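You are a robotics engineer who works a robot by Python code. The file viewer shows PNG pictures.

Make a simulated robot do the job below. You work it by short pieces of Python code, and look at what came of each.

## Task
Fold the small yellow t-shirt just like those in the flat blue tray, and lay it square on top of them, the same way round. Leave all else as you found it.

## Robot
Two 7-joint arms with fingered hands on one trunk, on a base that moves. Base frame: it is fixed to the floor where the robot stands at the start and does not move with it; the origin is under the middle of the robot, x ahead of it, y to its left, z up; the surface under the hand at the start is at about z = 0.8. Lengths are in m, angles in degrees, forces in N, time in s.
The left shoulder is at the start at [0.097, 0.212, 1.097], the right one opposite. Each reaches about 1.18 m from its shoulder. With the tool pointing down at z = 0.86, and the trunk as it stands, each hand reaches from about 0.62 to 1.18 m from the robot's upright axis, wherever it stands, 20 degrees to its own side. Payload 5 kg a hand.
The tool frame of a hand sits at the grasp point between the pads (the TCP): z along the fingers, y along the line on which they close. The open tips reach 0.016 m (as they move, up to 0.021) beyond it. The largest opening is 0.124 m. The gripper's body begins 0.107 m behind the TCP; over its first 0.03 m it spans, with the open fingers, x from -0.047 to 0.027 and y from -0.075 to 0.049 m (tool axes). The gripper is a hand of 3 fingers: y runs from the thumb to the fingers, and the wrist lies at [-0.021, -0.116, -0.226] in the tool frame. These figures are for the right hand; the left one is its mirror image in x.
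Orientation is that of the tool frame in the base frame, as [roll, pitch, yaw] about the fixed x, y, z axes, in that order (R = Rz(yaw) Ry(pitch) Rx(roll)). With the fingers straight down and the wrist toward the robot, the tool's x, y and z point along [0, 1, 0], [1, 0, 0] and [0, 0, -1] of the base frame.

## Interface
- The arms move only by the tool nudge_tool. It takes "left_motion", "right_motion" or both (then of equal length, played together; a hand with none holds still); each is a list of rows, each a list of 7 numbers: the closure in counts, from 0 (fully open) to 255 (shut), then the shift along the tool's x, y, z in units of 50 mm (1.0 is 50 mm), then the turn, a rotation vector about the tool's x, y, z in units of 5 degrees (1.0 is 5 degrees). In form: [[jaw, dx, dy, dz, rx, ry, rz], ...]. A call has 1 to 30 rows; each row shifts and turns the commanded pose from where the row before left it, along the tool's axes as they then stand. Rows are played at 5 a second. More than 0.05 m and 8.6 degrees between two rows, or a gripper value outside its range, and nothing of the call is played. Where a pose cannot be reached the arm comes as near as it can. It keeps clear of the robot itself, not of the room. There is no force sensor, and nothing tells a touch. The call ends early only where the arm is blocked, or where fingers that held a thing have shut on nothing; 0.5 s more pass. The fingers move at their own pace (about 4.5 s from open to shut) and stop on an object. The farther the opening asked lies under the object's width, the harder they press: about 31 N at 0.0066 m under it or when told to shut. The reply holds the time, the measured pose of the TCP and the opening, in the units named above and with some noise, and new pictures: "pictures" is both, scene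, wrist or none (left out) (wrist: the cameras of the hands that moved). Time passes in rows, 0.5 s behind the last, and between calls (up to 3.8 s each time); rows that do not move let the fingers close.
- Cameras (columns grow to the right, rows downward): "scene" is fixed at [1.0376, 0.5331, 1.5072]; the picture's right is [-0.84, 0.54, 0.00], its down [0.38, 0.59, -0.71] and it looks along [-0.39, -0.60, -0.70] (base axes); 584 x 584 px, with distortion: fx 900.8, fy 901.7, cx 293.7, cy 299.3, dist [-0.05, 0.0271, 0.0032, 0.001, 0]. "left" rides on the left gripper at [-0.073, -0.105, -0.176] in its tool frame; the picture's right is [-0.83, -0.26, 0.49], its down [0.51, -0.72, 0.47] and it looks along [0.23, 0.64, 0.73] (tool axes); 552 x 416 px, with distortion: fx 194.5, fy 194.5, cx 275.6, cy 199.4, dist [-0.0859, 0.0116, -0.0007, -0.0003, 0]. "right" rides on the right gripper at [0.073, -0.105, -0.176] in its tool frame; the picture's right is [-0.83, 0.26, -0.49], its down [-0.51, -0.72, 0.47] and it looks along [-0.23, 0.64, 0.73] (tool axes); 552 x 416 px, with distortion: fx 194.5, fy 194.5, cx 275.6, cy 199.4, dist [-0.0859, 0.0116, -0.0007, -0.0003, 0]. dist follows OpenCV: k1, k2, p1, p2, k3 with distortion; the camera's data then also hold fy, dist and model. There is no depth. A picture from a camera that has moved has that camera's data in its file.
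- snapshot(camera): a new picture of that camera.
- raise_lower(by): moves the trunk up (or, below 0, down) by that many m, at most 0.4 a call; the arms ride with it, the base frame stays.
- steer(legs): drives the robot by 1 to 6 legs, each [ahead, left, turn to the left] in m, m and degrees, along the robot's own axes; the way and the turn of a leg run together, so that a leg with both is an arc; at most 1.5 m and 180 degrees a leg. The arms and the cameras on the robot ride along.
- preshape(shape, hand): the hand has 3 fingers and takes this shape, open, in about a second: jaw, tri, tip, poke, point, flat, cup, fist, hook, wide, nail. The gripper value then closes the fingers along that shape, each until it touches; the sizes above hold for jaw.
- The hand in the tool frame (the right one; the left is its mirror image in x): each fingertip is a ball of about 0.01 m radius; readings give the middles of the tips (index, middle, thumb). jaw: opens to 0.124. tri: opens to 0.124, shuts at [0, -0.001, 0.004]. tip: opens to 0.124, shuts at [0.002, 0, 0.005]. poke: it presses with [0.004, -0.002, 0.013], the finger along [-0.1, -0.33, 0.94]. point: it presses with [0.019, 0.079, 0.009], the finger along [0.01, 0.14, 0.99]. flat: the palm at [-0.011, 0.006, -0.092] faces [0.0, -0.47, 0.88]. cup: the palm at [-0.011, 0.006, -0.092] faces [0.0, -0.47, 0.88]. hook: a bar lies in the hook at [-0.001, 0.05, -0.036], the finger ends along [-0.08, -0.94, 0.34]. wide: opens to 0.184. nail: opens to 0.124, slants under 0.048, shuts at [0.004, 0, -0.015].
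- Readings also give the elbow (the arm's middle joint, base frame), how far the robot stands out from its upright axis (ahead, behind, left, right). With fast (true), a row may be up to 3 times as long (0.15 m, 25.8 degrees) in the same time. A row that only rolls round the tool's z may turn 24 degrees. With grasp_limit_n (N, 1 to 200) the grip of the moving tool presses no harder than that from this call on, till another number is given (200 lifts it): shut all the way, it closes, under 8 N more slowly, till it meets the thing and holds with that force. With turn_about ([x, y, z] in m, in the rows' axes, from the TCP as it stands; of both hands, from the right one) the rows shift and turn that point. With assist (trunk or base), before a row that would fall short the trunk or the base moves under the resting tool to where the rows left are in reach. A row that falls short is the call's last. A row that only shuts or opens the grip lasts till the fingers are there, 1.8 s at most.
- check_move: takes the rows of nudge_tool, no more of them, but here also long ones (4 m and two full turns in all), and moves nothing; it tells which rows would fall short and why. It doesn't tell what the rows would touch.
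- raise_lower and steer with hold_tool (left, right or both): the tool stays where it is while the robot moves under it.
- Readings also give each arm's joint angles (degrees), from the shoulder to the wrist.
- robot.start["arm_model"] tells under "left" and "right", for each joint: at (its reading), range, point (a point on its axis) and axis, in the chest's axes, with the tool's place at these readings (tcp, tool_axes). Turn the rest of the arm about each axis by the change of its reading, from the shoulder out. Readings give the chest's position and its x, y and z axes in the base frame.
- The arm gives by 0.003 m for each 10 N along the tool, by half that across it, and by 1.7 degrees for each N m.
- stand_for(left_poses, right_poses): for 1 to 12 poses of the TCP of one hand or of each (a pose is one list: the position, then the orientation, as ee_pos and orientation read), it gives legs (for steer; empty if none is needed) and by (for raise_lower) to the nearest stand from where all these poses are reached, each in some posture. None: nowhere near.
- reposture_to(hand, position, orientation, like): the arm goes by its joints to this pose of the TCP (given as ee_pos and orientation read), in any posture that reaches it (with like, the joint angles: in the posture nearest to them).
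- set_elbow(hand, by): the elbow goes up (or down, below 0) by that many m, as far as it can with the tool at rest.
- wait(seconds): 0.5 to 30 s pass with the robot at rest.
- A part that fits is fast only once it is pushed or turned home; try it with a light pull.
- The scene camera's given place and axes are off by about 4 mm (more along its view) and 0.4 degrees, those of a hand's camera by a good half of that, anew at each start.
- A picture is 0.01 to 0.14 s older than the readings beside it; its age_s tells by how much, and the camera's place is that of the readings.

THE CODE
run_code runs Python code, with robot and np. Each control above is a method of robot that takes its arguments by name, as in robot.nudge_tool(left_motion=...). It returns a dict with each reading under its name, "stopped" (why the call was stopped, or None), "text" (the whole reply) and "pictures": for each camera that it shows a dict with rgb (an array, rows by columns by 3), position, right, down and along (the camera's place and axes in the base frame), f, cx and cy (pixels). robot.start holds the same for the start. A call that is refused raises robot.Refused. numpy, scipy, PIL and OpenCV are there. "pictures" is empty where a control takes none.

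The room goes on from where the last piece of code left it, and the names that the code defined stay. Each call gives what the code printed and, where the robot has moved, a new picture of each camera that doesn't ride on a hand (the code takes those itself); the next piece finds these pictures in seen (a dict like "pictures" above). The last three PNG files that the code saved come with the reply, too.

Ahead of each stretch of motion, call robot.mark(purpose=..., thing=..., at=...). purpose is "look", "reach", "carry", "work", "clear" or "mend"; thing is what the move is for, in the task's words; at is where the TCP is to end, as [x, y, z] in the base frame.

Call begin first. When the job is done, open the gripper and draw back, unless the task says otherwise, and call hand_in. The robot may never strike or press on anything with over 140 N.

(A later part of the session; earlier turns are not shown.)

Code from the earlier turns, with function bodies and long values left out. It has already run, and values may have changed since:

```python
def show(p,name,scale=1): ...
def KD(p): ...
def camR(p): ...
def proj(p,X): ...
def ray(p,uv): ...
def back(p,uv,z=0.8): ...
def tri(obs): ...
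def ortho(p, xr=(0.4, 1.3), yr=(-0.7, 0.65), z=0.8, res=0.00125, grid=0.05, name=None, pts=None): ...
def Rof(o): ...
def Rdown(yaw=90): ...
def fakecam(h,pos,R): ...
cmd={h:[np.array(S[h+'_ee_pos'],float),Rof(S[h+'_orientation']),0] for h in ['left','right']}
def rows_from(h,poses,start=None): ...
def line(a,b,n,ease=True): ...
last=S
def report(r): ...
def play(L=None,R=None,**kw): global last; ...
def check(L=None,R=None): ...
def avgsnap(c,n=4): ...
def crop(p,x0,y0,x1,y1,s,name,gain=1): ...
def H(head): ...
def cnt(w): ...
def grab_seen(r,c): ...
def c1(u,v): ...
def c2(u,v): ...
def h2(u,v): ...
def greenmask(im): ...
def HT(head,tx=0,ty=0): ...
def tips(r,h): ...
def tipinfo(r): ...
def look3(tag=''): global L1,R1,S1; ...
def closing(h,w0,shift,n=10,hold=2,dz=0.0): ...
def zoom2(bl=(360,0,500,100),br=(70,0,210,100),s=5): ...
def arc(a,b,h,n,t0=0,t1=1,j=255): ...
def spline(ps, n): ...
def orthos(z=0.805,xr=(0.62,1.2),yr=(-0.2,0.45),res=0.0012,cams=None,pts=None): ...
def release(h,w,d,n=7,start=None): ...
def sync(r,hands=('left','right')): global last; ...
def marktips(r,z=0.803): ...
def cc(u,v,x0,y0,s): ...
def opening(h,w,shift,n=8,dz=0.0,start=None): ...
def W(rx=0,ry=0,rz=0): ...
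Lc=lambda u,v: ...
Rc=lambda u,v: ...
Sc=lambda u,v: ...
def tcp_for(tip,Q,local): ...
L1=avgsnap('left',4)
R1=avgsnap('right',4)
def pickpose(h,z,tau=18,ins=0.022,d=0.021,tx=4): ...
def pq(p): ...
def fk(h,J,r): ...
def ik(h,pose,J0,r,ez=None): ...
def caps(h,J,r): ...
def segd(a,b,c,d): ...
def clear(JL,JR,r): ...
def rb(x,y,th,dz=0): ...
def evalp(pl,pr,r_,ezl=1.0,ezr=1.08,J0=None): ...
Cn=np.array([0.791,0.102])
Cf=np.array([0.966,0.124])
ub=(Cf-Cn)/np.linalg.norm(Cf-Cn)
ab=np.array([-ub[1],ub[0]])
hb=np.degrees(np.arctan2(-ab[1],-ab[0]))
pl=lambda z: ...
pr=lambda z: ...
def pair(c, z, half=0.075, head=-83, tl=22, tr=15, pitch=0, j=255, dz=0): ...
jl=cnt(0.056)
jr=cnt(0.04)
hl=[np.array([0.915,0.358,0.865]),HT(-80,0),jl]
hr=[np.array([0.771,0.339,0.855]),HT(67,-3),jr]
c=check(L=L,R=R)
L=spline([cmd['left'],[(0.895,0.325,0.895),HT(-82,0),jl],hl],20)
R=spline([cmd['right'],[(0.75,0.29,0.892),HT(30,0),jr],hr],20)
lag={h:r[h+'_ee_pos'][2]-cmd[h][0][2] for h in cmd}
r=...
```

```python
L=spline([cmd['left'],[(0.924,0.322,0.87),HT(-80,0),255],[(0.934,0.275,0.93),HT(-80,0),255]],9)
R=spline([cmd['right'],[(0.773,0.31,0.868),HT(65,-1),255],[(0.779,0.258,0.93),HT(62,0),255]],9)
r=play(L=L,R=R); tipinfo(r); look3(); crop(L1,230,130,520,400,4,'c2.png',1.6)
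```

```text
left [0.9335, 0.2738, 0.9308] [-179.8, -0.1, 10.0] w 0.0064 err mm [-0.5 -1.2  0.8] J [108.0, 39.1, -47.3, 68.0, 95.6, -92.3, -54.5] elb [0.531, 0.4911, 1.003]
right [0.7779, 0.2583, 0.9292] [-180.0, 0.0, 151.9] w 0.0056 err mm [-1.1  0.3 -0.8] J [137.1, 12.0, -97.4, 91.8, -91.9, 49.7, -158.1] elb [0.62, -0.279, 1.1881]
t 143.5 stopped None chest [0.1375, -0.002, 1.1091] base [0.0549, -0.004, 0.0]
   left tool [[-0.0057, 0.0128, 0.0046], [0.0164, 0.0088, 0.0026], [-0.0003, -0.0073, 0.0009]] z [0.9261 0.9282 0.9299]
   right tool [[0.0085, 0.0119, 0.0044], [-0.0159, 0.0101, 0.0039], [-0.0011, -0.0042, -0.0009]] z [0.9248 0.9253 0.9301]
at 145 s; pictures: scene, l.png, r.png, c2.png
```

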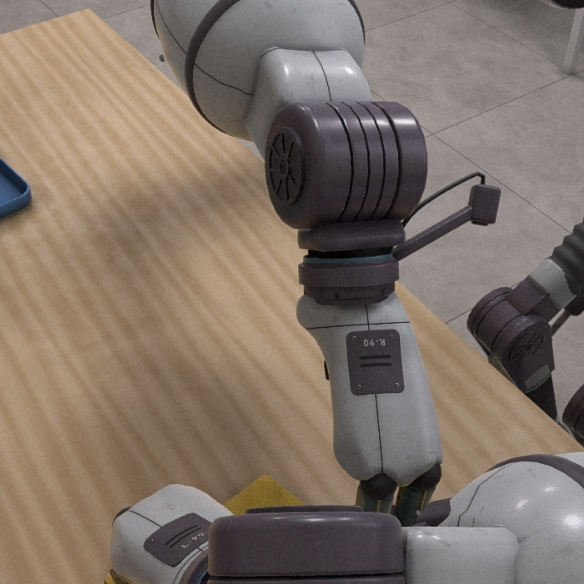

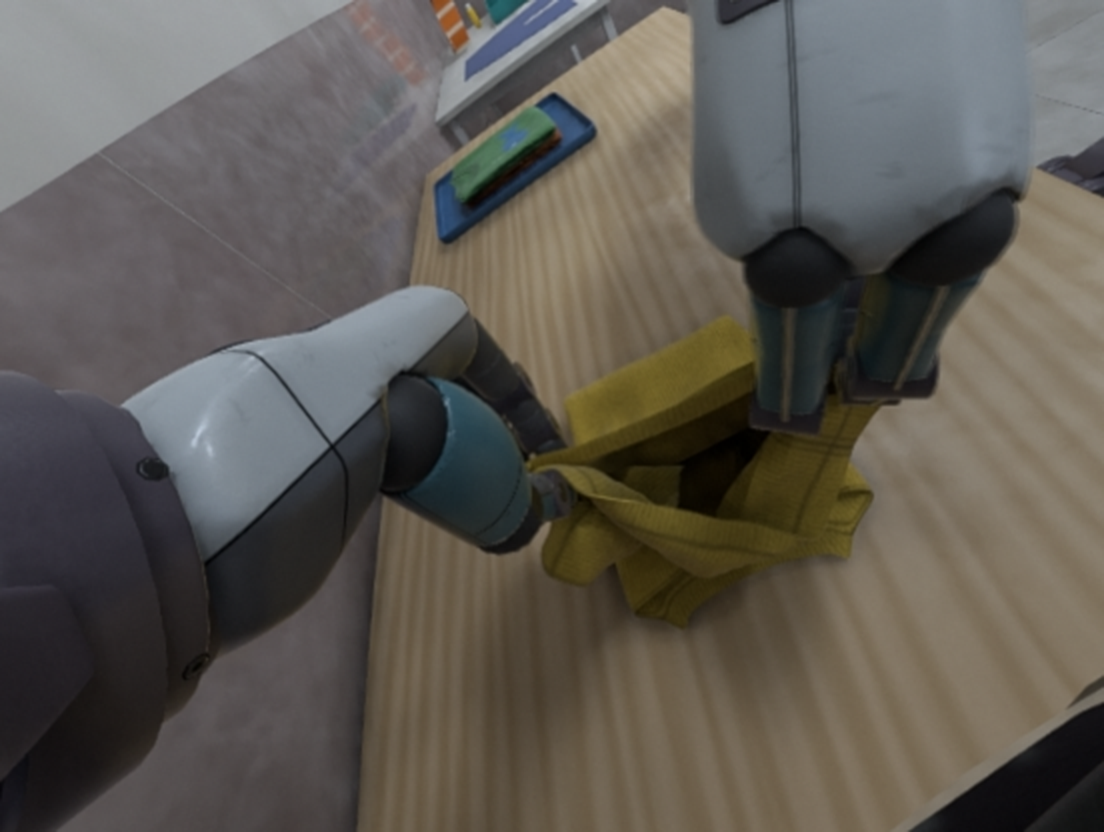

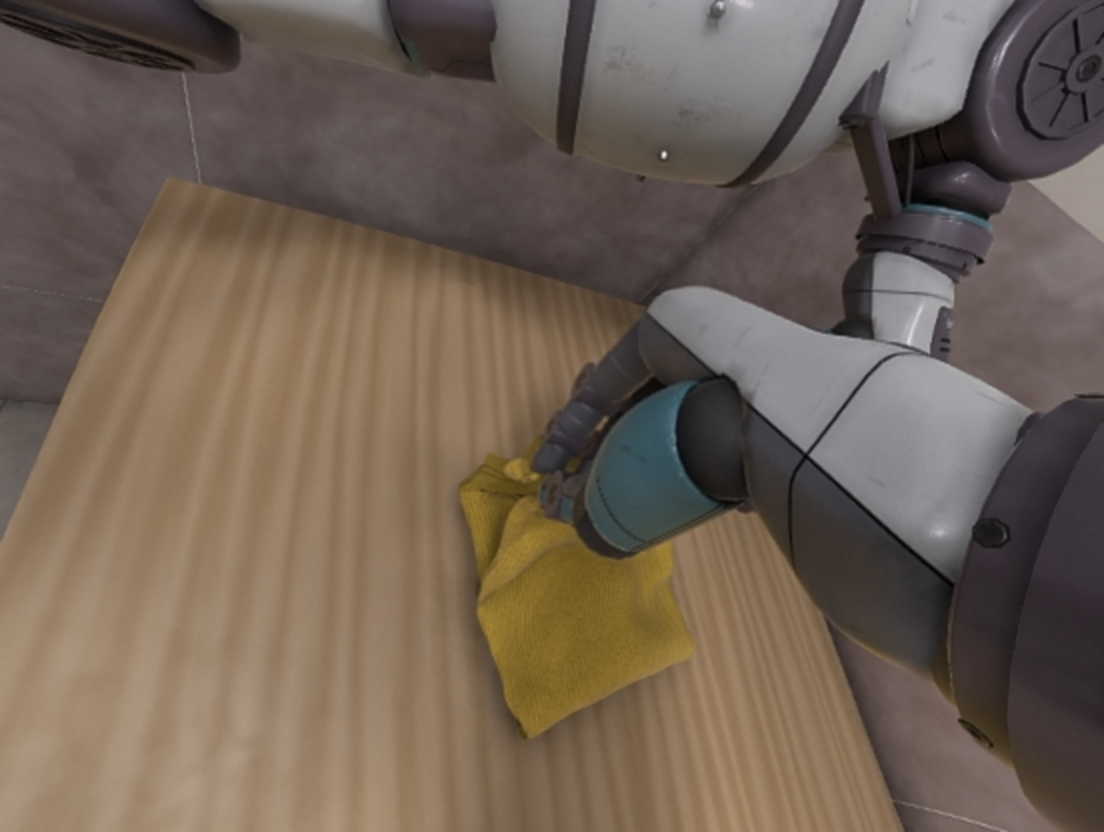

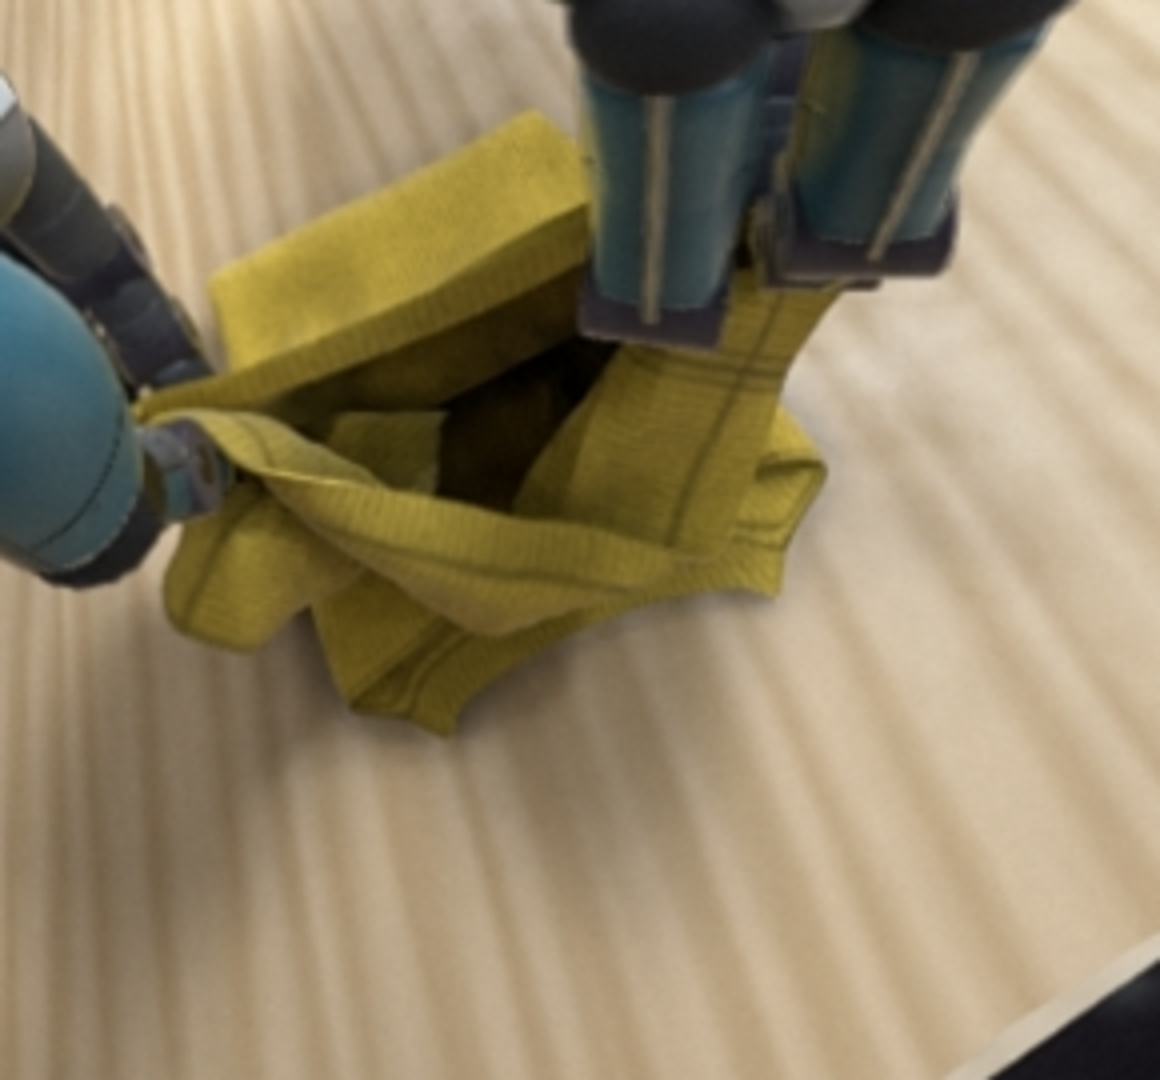

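```python
L=spline([cmd['left'],[(0.948,0.20,0.99),HT(-80,0),255],[(0.958,0.14,1.012),HT(-80,0),255],[(0.967,0.08,0.985),HT(-80,0),255]],13)
R=spline([cmd['right'],[(0.79,0.185,0.995),HT(58,0),255],[(0.80,0.12,1.017),HT(55,0),255],[(0.809,0.06,0.99),HT(52,0),255]],13)
L+=spline([L[-1],[(0.958,0.14,0.98),W(rx=-6)*HT(-80,0),255],[(0.945,0.21,0.945),W(rx=-14)*HT(-79,0),255],[(0.937,0.258,0.89),W(rx=-20)*HT(-78,0),255]],14)
R+=spline([R[-1],[(0.80,0.125,0.985),W(rx=-4)*HT(55,0),255],[(0.787,0.197,0.947),W(rx=-9)*HT(59,0),255],[(0.779,0.246,0.89),W(rx=-13)*HT(62,0),255]],14)
c=check(L=L,R=R)
if c['text'].startswith('every row'):
    r=play(L=L,R=R); tipinfo(r); look3(); orthos(z=0.81)
```

```text
every row is in reach
left fingertips at the last pose, as now bent (base frame): [[0.934, 0.242, 0.89], [0.955, 0.251, 0.889], [0.934, 0.264, 0.887]]
right fingertips at the last pose, as now bent (base frame): [[0.776, 0.26, 0.883], [0.797, 0.247, 0.887], [0.777, 0.242, 0.891]]
left [0.9366, 0.2567, 0.8905] [160.4, 4.2, 11.2] w 0.0062 err mm [-0.4 -1.3  0.5] J [98.1, 38.9, -38.5, 64.9, 107.6, -85.1, -59.4] elb [0.5099, 0.493, 0.944]
right [0.7781, 0.2463, 0.8896] [-168.6, 6.1, 152.3] w 0.002 err mm [-0.9  0.3 -0.4] J [138.4, 6.8, -101.4, 87.9, -91.4, 58.3, -159.7] elb [0.6229, -0.235, 1.1969]
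t 156.0 stopped None chest [0.1377, -0.002, 1.109] base [0.055, -0.004, 0.0]
   left tool [[-0.0057, 0.0128, 0.0046], [0.016, 0.0092, 0.0033], [-0.0011, -0.0071, 0.0013]] z [0.8909 0.8893 0.887 ]
   right tool [[0.0104, 0.0097, 0.0036], [-0.014, 0.0099, 0.0033], [0.0008, -0.003, 0.0009]] z [0.8831 0.8859 0.8892]
at 158 s; pictures: scene, l.png, r.png, c1.png
```

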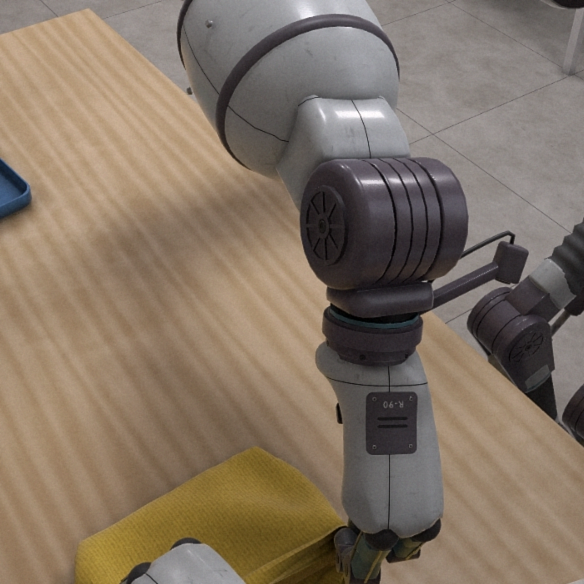

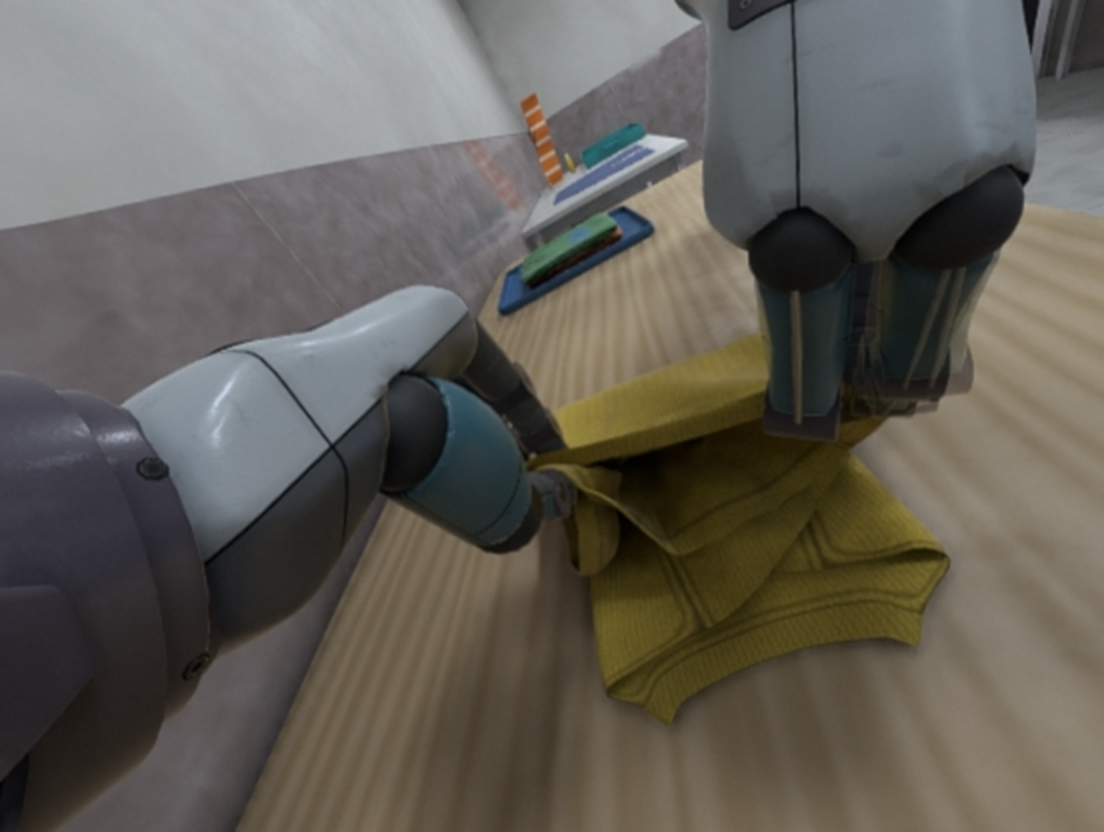

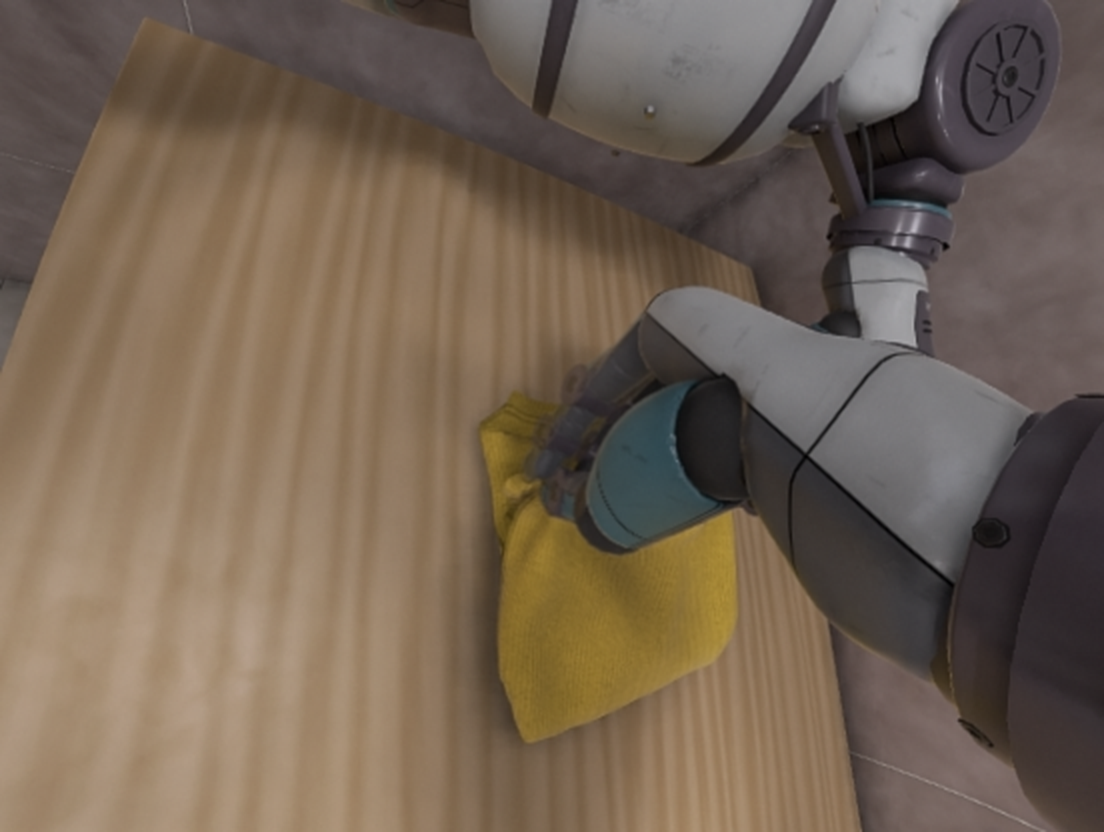

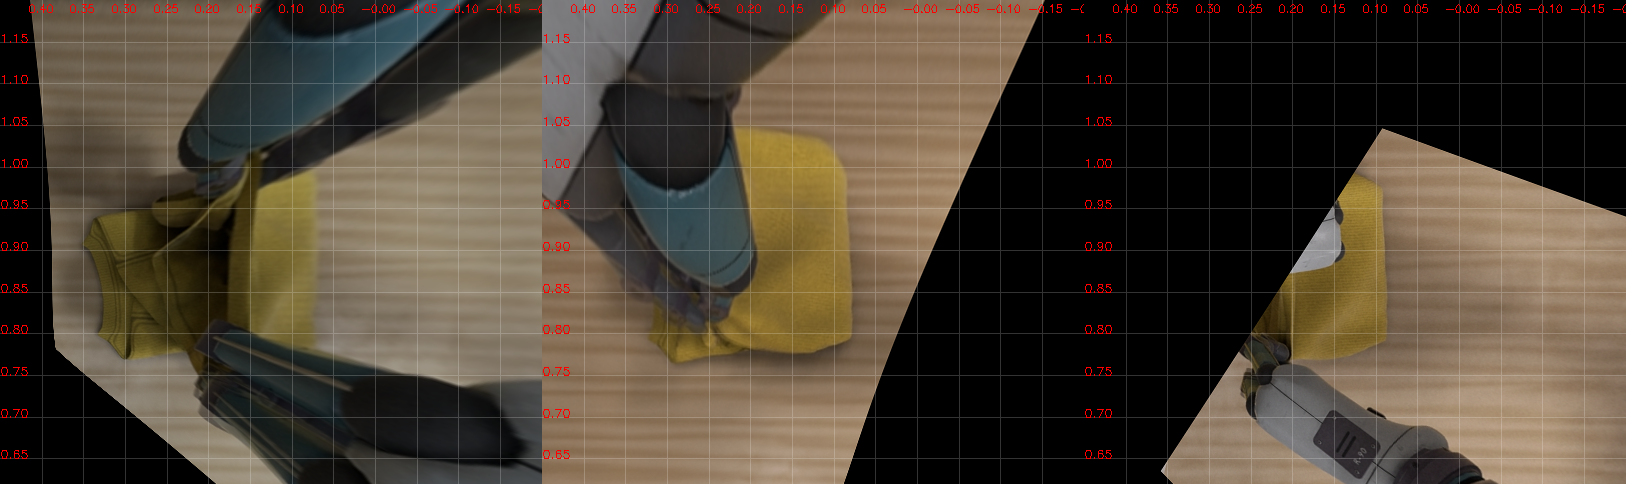

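```python
QL=W(rx=-26)*HT(-77); QR=W(rx=-16)*HT(63)
L=line(cmd['left'],[(0.922,0.302,0.842),QL,255],7); R=line(cmd['right'],[(0.771,0.273,0.838),QR,255],7)
jl=cnt(0.04); jr=cnt(0.036)
L+=[[np.array([0.922-0.0005*i,0.302+0.002*i,0.842+0.0015*i]),QL,cnt(0.04*min(1,i/7))] for i in range(1,9)]
R+=[[np.array([0.771+0.0005*i,0.273+0.002*i,0.838+0.0015*i]),QR,cnt(0.036*min(1,i/7))] for i in range(1,9)]
L+=spline([L[-1],[(0.92,0.322,0.895),W(rx=-20)*HT(-77),jl],[(0.925,0.30,0.94),W(rx=-8)*HT(-78),jl]],11)
R+=spline([R[-1],[(0.775,0.285,0.895),W(rx=-10)*HT(42),jr],[(0.775,0.24,0.94),W(rx=-2)*HT(10),jr]],11)
c=check(L=L,R=R)
if c['text'].startswith('every row'):
    r=play(L=L,R=R); look3(); orthos(z=0.815)
```

```text
every row is in reach
left fingertips at the last pose, as now bent (base frame): [[0.922, 0.284, 0.937], [0.943, 0.292, 0.938], [0.923, 0.305, 0.938]]
right fingertips at the last pose, as now bent (base frame): [[0.778, 0.254, 0.937], [0.788, 0.225, 0.936], [0.775, 0.238, 0.94]]
left [0.9252, 0.298, 0.9407] [172.2, 1.6, 12.0] w 0.0395 err mm [ 0.2 -2.   0.7] J [104.7, 41.6, -41.8, 67.7, 100.8, -91.3, -55.1] elb [0.5119, 0.5091, 0.989]
right [0.7741, 0.2402, 0.9401] [-179.7, 1.8, 99.8] w 0.0328 err mm [-0.9  0.2  0.1] J [147.7, 4.8, -105.5, 96.9, -107.2, 71.3, -92.8] elb [0.602, -0.22, 1.2689]
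t 164.3 stopped None chest [0.1375, -0.0022, 1.1092] base [0.0549, -0.004, 0.0]
at 164 s; pictures: scene, l.png, r.png, c1.png
```

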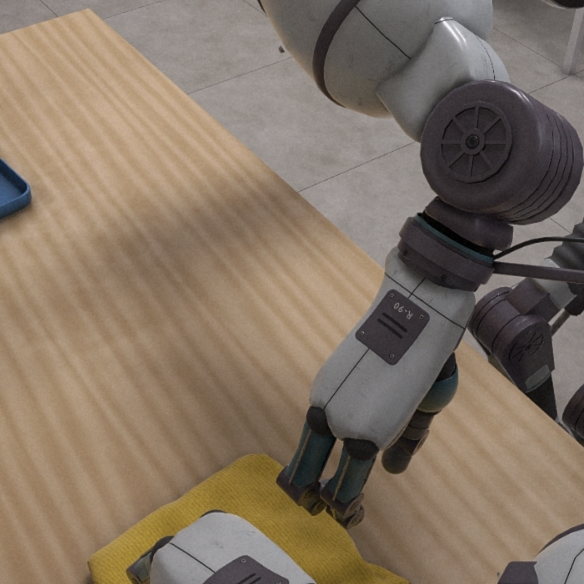

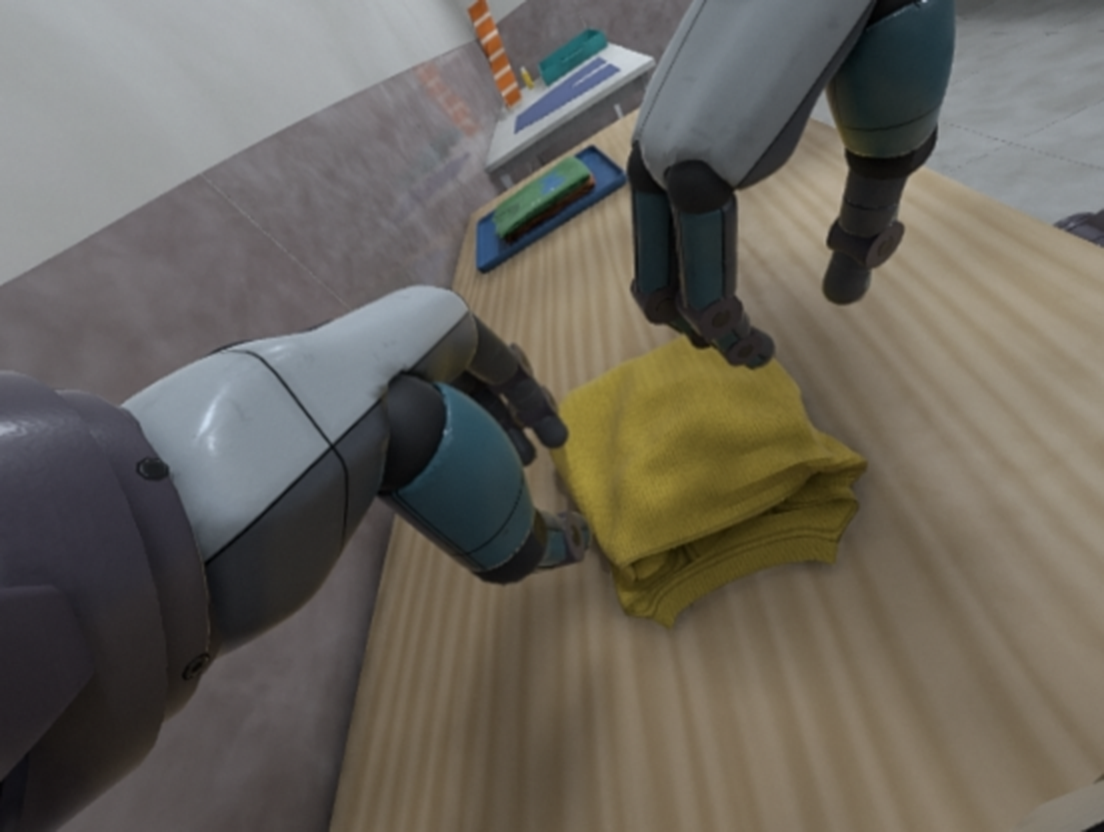

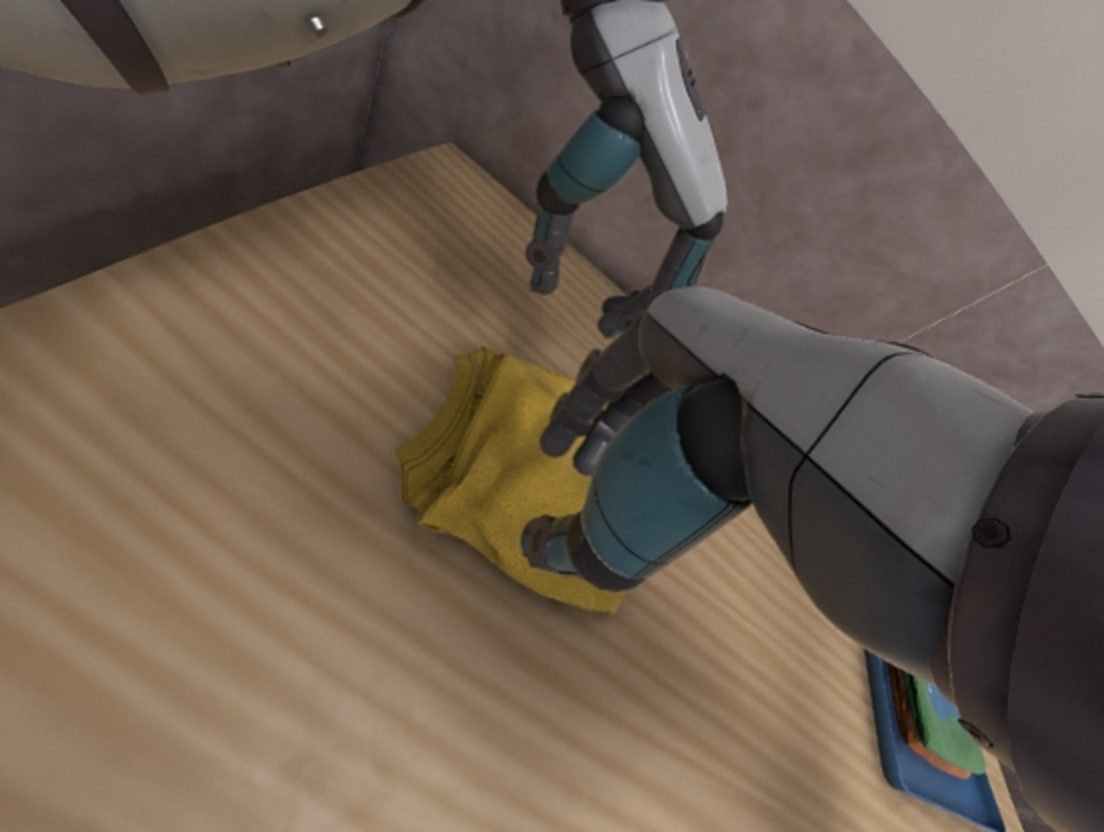

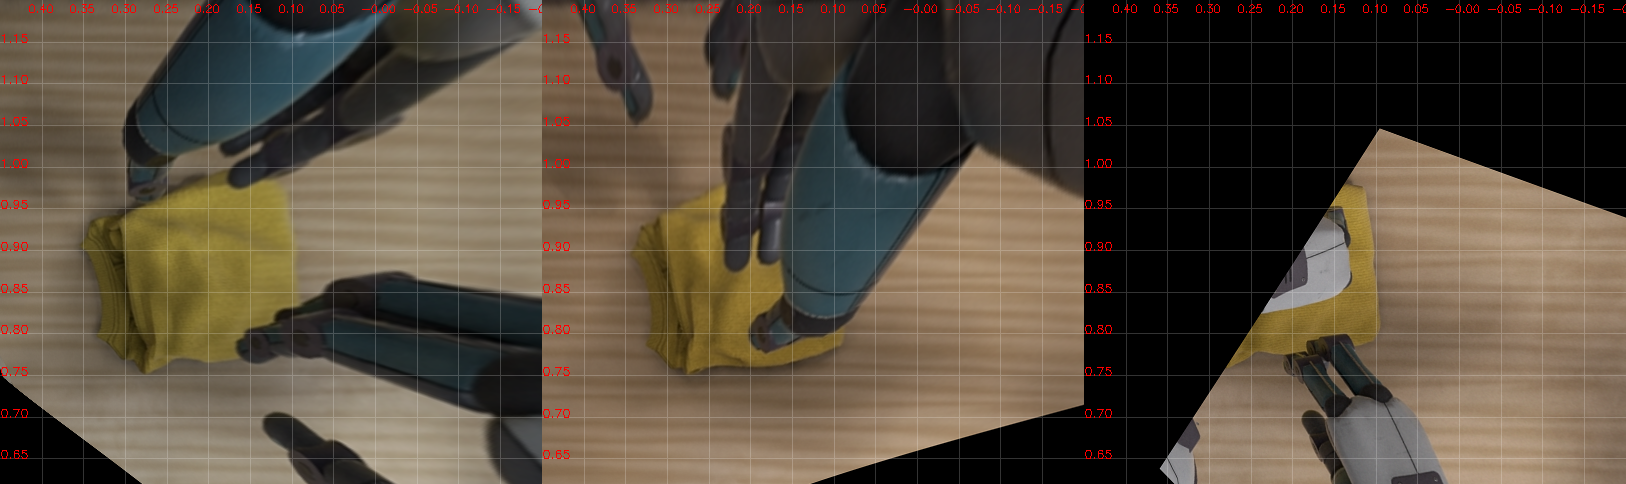

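```python
import inspect
look3()
orthos(z=0.815)
print(last['text'][:1500])
```

```text
time_s: 164.3
left_ee_pos: [0.9252, 0.298, 0.9407]
left_orientation: [172.2, 1.6, 12.0]
left_width: 0.0395
left_shape: jaw
left_fingertips: [[-0.0095, 0.0294, 0.0048], [0.0147, 0.0294, 0.0048], [-0.0003, -0.0308, 0.0033]]
left_joint angles: [104.7, 41.6, -41.8, 67.7, 100.8, -91.3, -55.1]
left_elbow: [0.5119, 0.5091, 0.989]
right_ee_pos: [0.7741, 0.2402, 0.9401]
right_orientation: [-179.7, 1.8, 99.8]
right_width: 0.0328
right_shape: jaw
right_fingertips: [[0.009, 0.0271, 0.0049], [-0.0149, 0.028, 0.0053], [0.0004, -0.0285, 0.0044]]
right_joint angles: [147.7, 4.8, -105.5, 96.9, -107.2, 71.3, -92.8]
right_elbow: [0.602, -0.22, 1.2689]
left joints allow a turn about the tool's z of: [60.0, -240.0]
right joints allow a turn about the tool's z of: [130.0, -60.0]
trunk travel left (down, up): [-0.287, 0.277]
robot x, y, heading: [0.0549, -0.004, 0.0]
stands out: [0.92, 0.3, 0.6, 0.29]
chest position: [0.1375, -0.0022, 1.1092]
chest axes: [[0.8131, -0.0001, -0.5821], [0.0002, 1.0, 0.0001], [0.5821, -0.0002, 0.8131]]
at 164 s; pictures: l.png, r.png, c1.png
```

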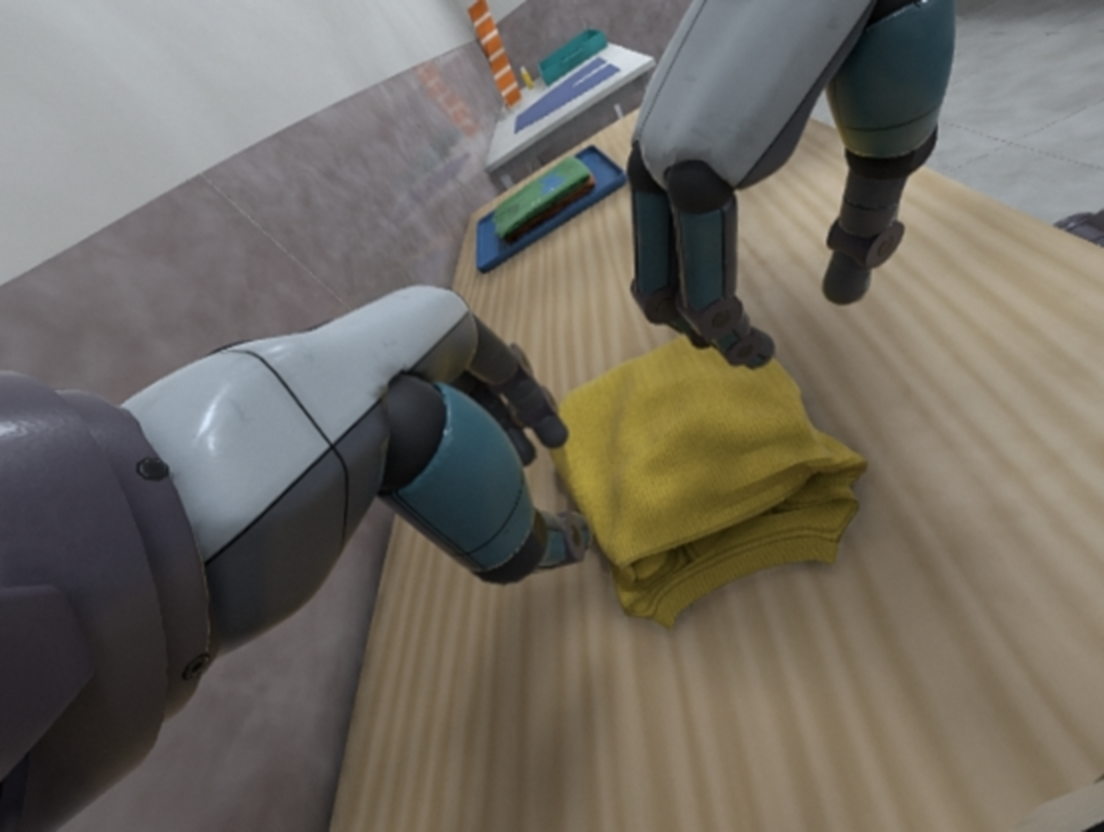

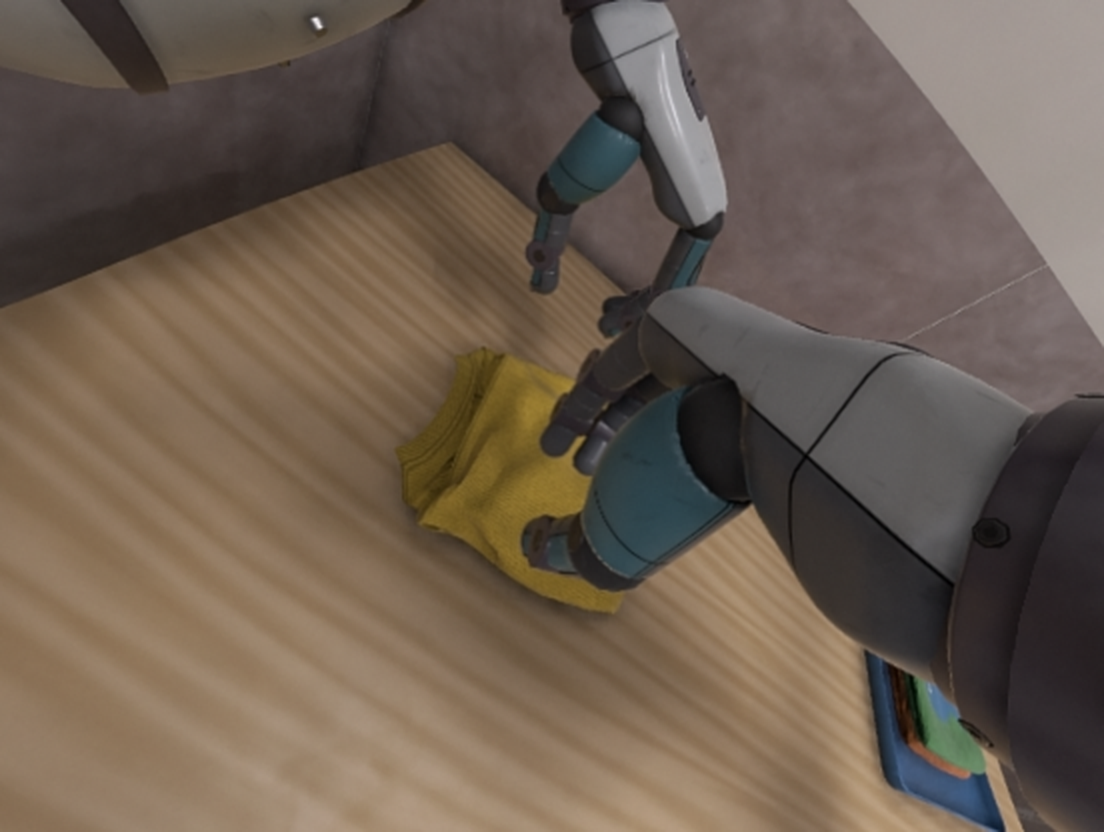

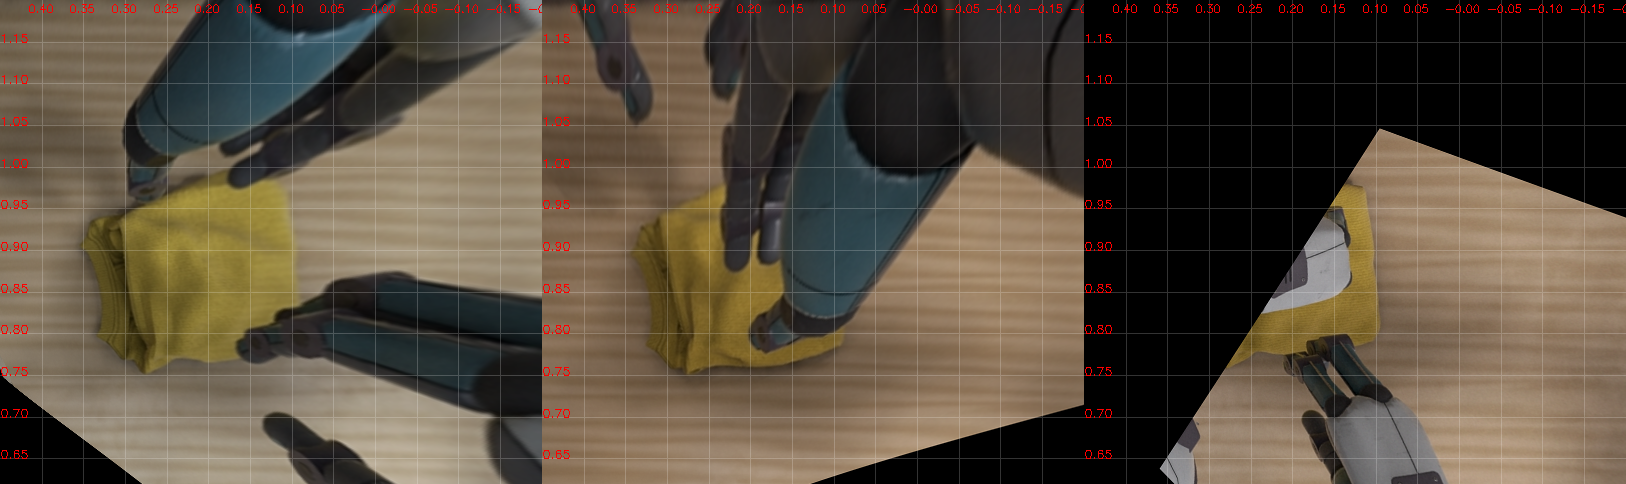

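```python
robot.mark(purpose='reach',thing='small yellow t-shirt',at=[0.95,0.13,0.815])
r=robot.steer(legs=[[0.008,0.277,-20]]); sync(r)
look3()
orthos(z=0.815,xr=(0.7,1.1),yr=(0.0,0.42),res=0.0008)
```

```text
left [1.0317, 0.2412, 0.9404] [172.1, 1.6, -8.7] w 0.0395 err mm [0. 0. 0.] J [104.6, 41.6, -41.7, 67.6, 100.8, -91.3, -55.2] elb [0.7199, 0.584, 0.989]
right [0.8704, 0.2398, 0.9404] [-179.6, 2.0, 79.2] w 0.0328 err mm [0. 0. 0.] J [147.7, 4.8, -105.5, 96.7, -107.1, 71.4, -93.0] elb [0.5458, -0.1291, 1.2688]
t 167.3 stopped None chest [0.1887, 0.2388, 1.1093] base [0.1119, 0.2666, -20.9]
at 167 s; pictures: scene, l.png, r.png, c1.png
```

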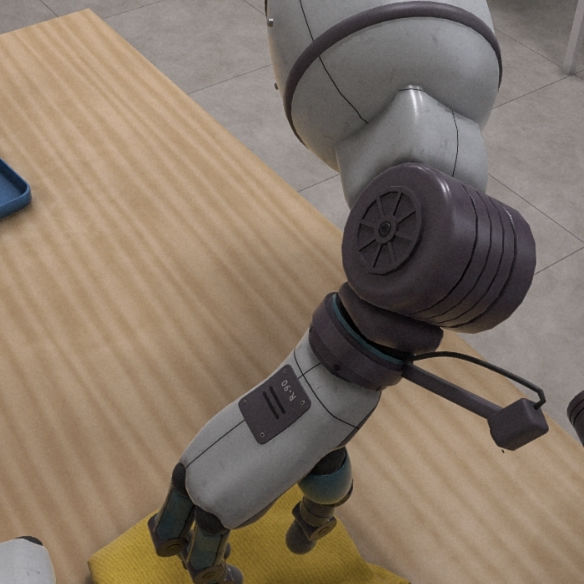

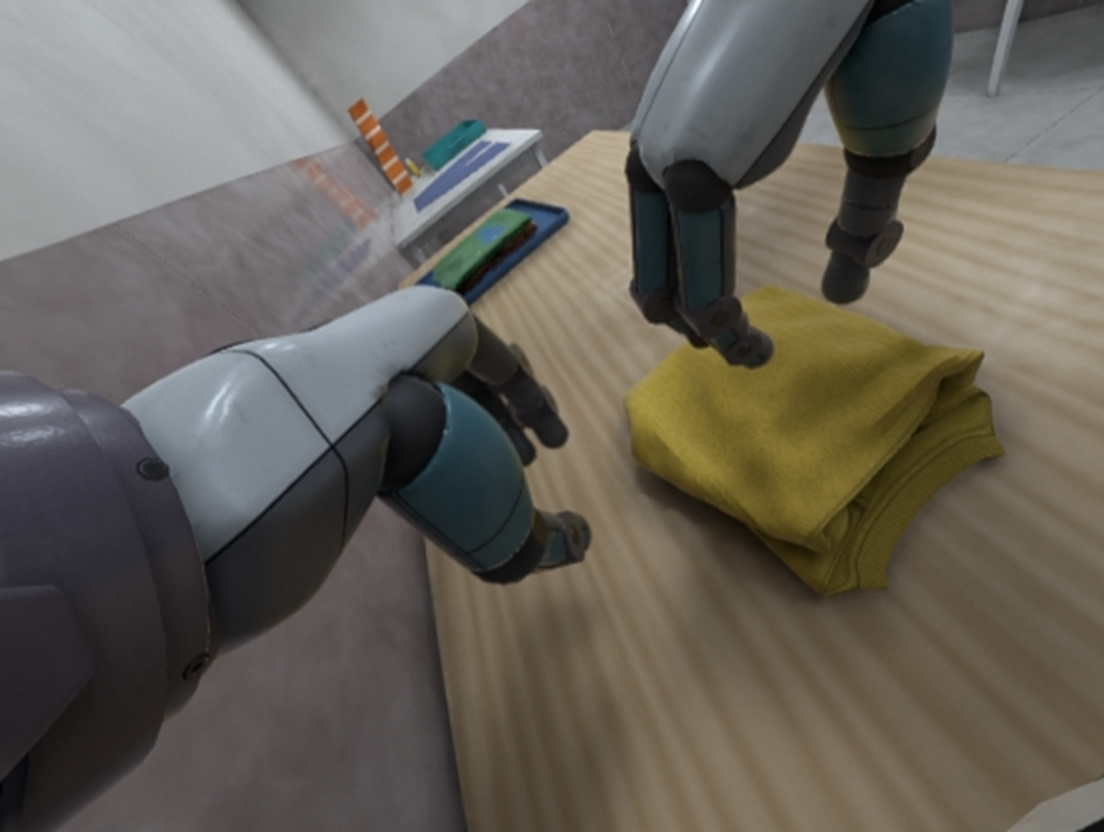

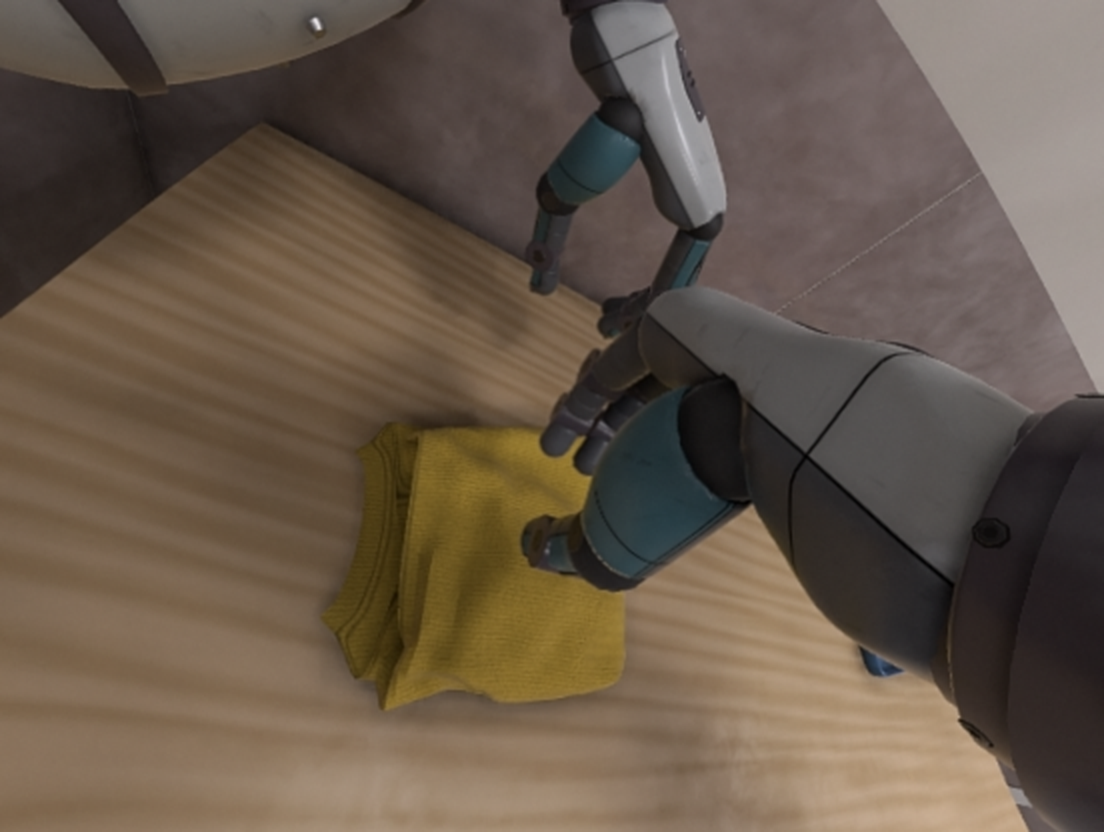

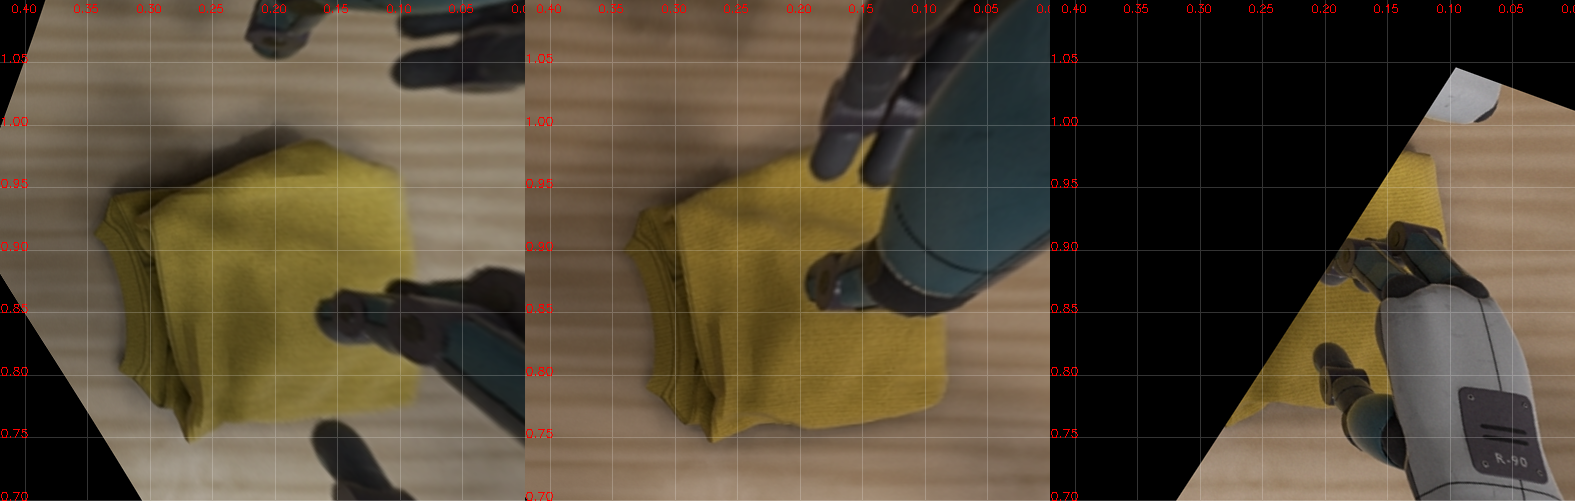

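```python
print(tri([(L1,(768/2,287/2)),(R1,(622/2,680/2))]) if True else '')
for z in (0.805,0.812,0.82):
    print(z,back(L1,(768/2,287/2),z),back(R1,(622/2,680/2),z),back(L1,(628/2,397/2),z))
print(Cn,Cf,ub,ab,hb)
crop(L1,290,120,420,250,6,'c1.png')
crop(R1,220,250,340,370,6,'c2.png')
```

```text
(array([0.7777, 0.0883, 0.8133]), [array([-1.6, -1.4]), array([-2.6,  0.2])])
0.805 [[0.7732 0.0862 0.805 ]] [[0.7782 0.0758 0.805 ]] [[0.9583 0.0971 0.805 ]]
0.812 [[0.7781 0.093  0.812 ]] [[0.7783 0.0817 0.812 ]] [[0.9588 0.1037 0.812 ]]
0.82 [[0.7838 0.1009 0.82  ]] [[0.7784 0.0885 0.82  ]] [[0.9595 0.1113 0.82  ]]
[0.791 0.102] [0.966 0.124] [0.9922 0.1247] [-0.1247  0.9922] -82.83469126708408
at 167 s; pictures: c1.png, c2.png
```

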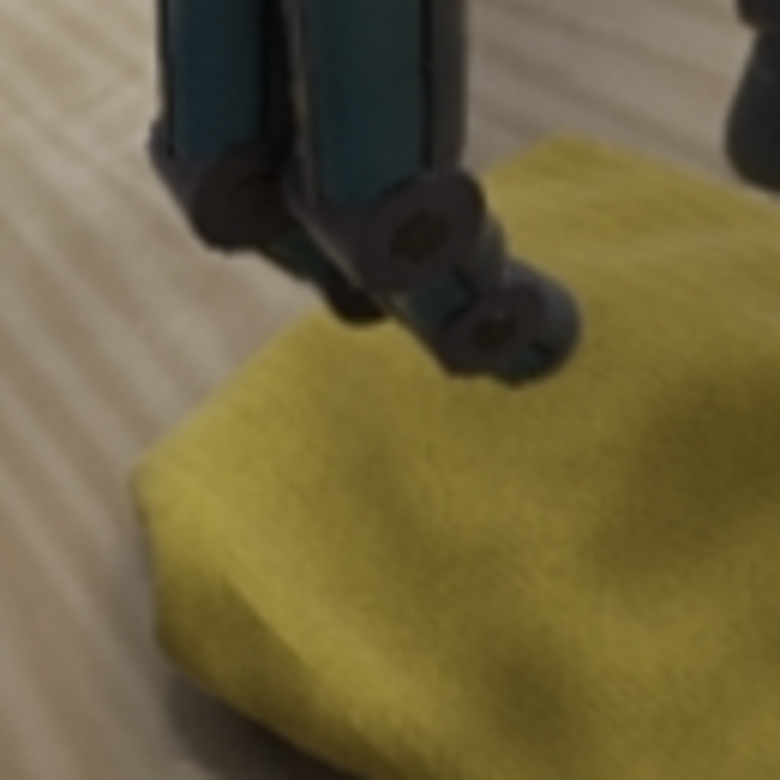

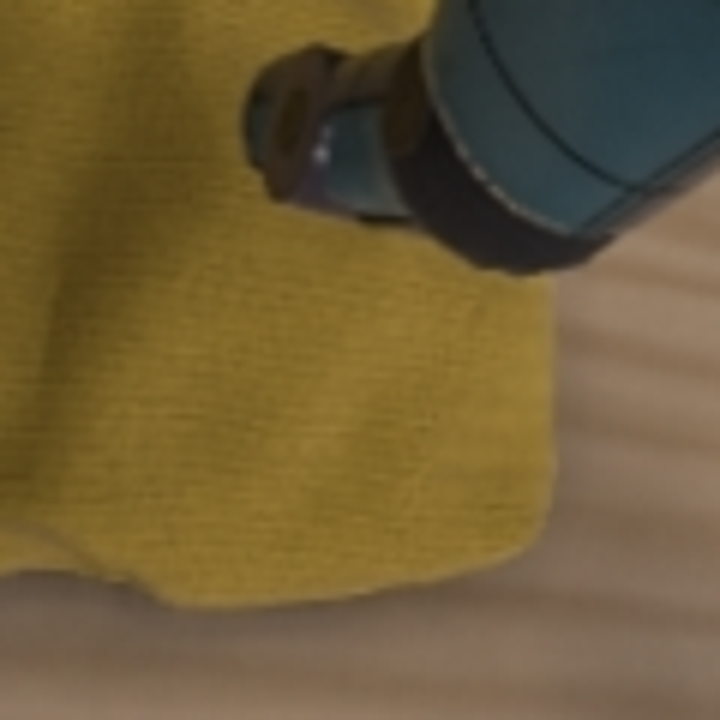

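```python
Cn=np.array([0.779,0.087]);Cf=np.array([0.962,0.104])
ub=(Cf-Cn)/np.linalg.norm(Cf-Cn);ab=np.array([-ub[1],ub[0]]);hb=np.degrees(np.arctan2(-ab[1],-ab[0]));print(hb)
hl=pickpose('left',0.862,tau=18,ins=0.022,d=0.026,tx=1.5);hr=pickpose('right',0.862,tau=24,ins=0.023,d=0.028,tx=1.5)
print(hl[0],hr[0])
ml=[hl[0]+[0.012,0.01,0.04],hl[1],hl[2]];mr=[hr[0]+[0.0,0.01,0.04],hr[1],hr[2]]
La=spline([cmd['left'],ml,hl],12);Ra=spline([cmd['right'],mr,hr],12)
check(L=La,R=Ra)
J0=[last['left_joint angles'],last['right_joint angles']]
for a,b in list(zip(La,Ra))[1::2]:
    JL,JR,s=evalp(a,b,last,0.98,1.25,J0);J0=[JL,JR];print(s)
```

```text
-84.69267315066882
[0.9377 0.1279 0.862 ] [0.7993 0.117  0.862 ]
every row is in reach
left fingertips at the last pose, as now bent (base frame): [[0.922, 0.101, 0.856], [0.946, 0.095, 0.856], [0.944, 0.157, 0.86]]
right fingertips at the last pose, as now bent (base frame): [[0.82, 0.097, 0.856], [0.8, 0.085, 0.856], [0.785, 0.142, 0.859]]
JL [104.  40. -41.  71.  98. -91. -52.] JR [ 145.    8. -102.  100. -110.   79.  -87.] elL [0.72 0.58 0.98] elR [ 0.54 -0.15  1.25] err 0.000 0.000 [(0.071, 'hand', 'fing'), (0.077, 'fing', 'fing')]
JL [104.  40. -44.  75.  98. -90. -49.] JR [ 145.   10. -103.  104. -109.   86.  -76.] elL [0.72 0.57 0.98] elR [ 0.54 -0.17  1.25] err 0.000 0.000 [(0.075, 'hand', 'fing'), (0.076, 'bulge', 'cam')]
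JL [104.  39. -47.  79.  96. -88. -46.] JR [ 145.   11. -104.  105. -106.   92.  -64.] elL [0.72 0.57 0.98] elR [ 0.53 -0.18  1.25] err 0.000 0.000 [(0.058, 'bulge', 'cam'), (0.078, 'hand', 'fing')]
JL [105.  39. -51.  82.  95. -87. -44.] JR [ 145.   10. -106.  105. -102.   95.  -52.] elL [0.73 0.56 0.98] elR [ 0.53 -0.17  1.25] err 0.000 0.000 [(0.034, 'bulge', 'cam'), (0.058, 'cam', 'cam')]
JL [105.  40. -54.  83.  96. -84. -44.] JR [ 146.   10. -109.  104. -101.   94.  -48.] elL [0.72 0.56 0.98] elR [ 0.54 -0.17  1.25] err 0.000 0.000 [(0.028, 'bulge', 'cam'), (0.04, 'cam', 'cam')]
JL [105.  41. -58.  84.  97. -80. -44.] JR [ 146.    9. -112.  104. -101.   91.  -47.] elL [0.72 0.57 0.98] elR [ 0.54 -0.17  1.25] err 0.000 0.000 [(0.028, 'bulge', 'cam'), (0.035, 'cam', 'cam')]
at 167 s; pictures: scene
```

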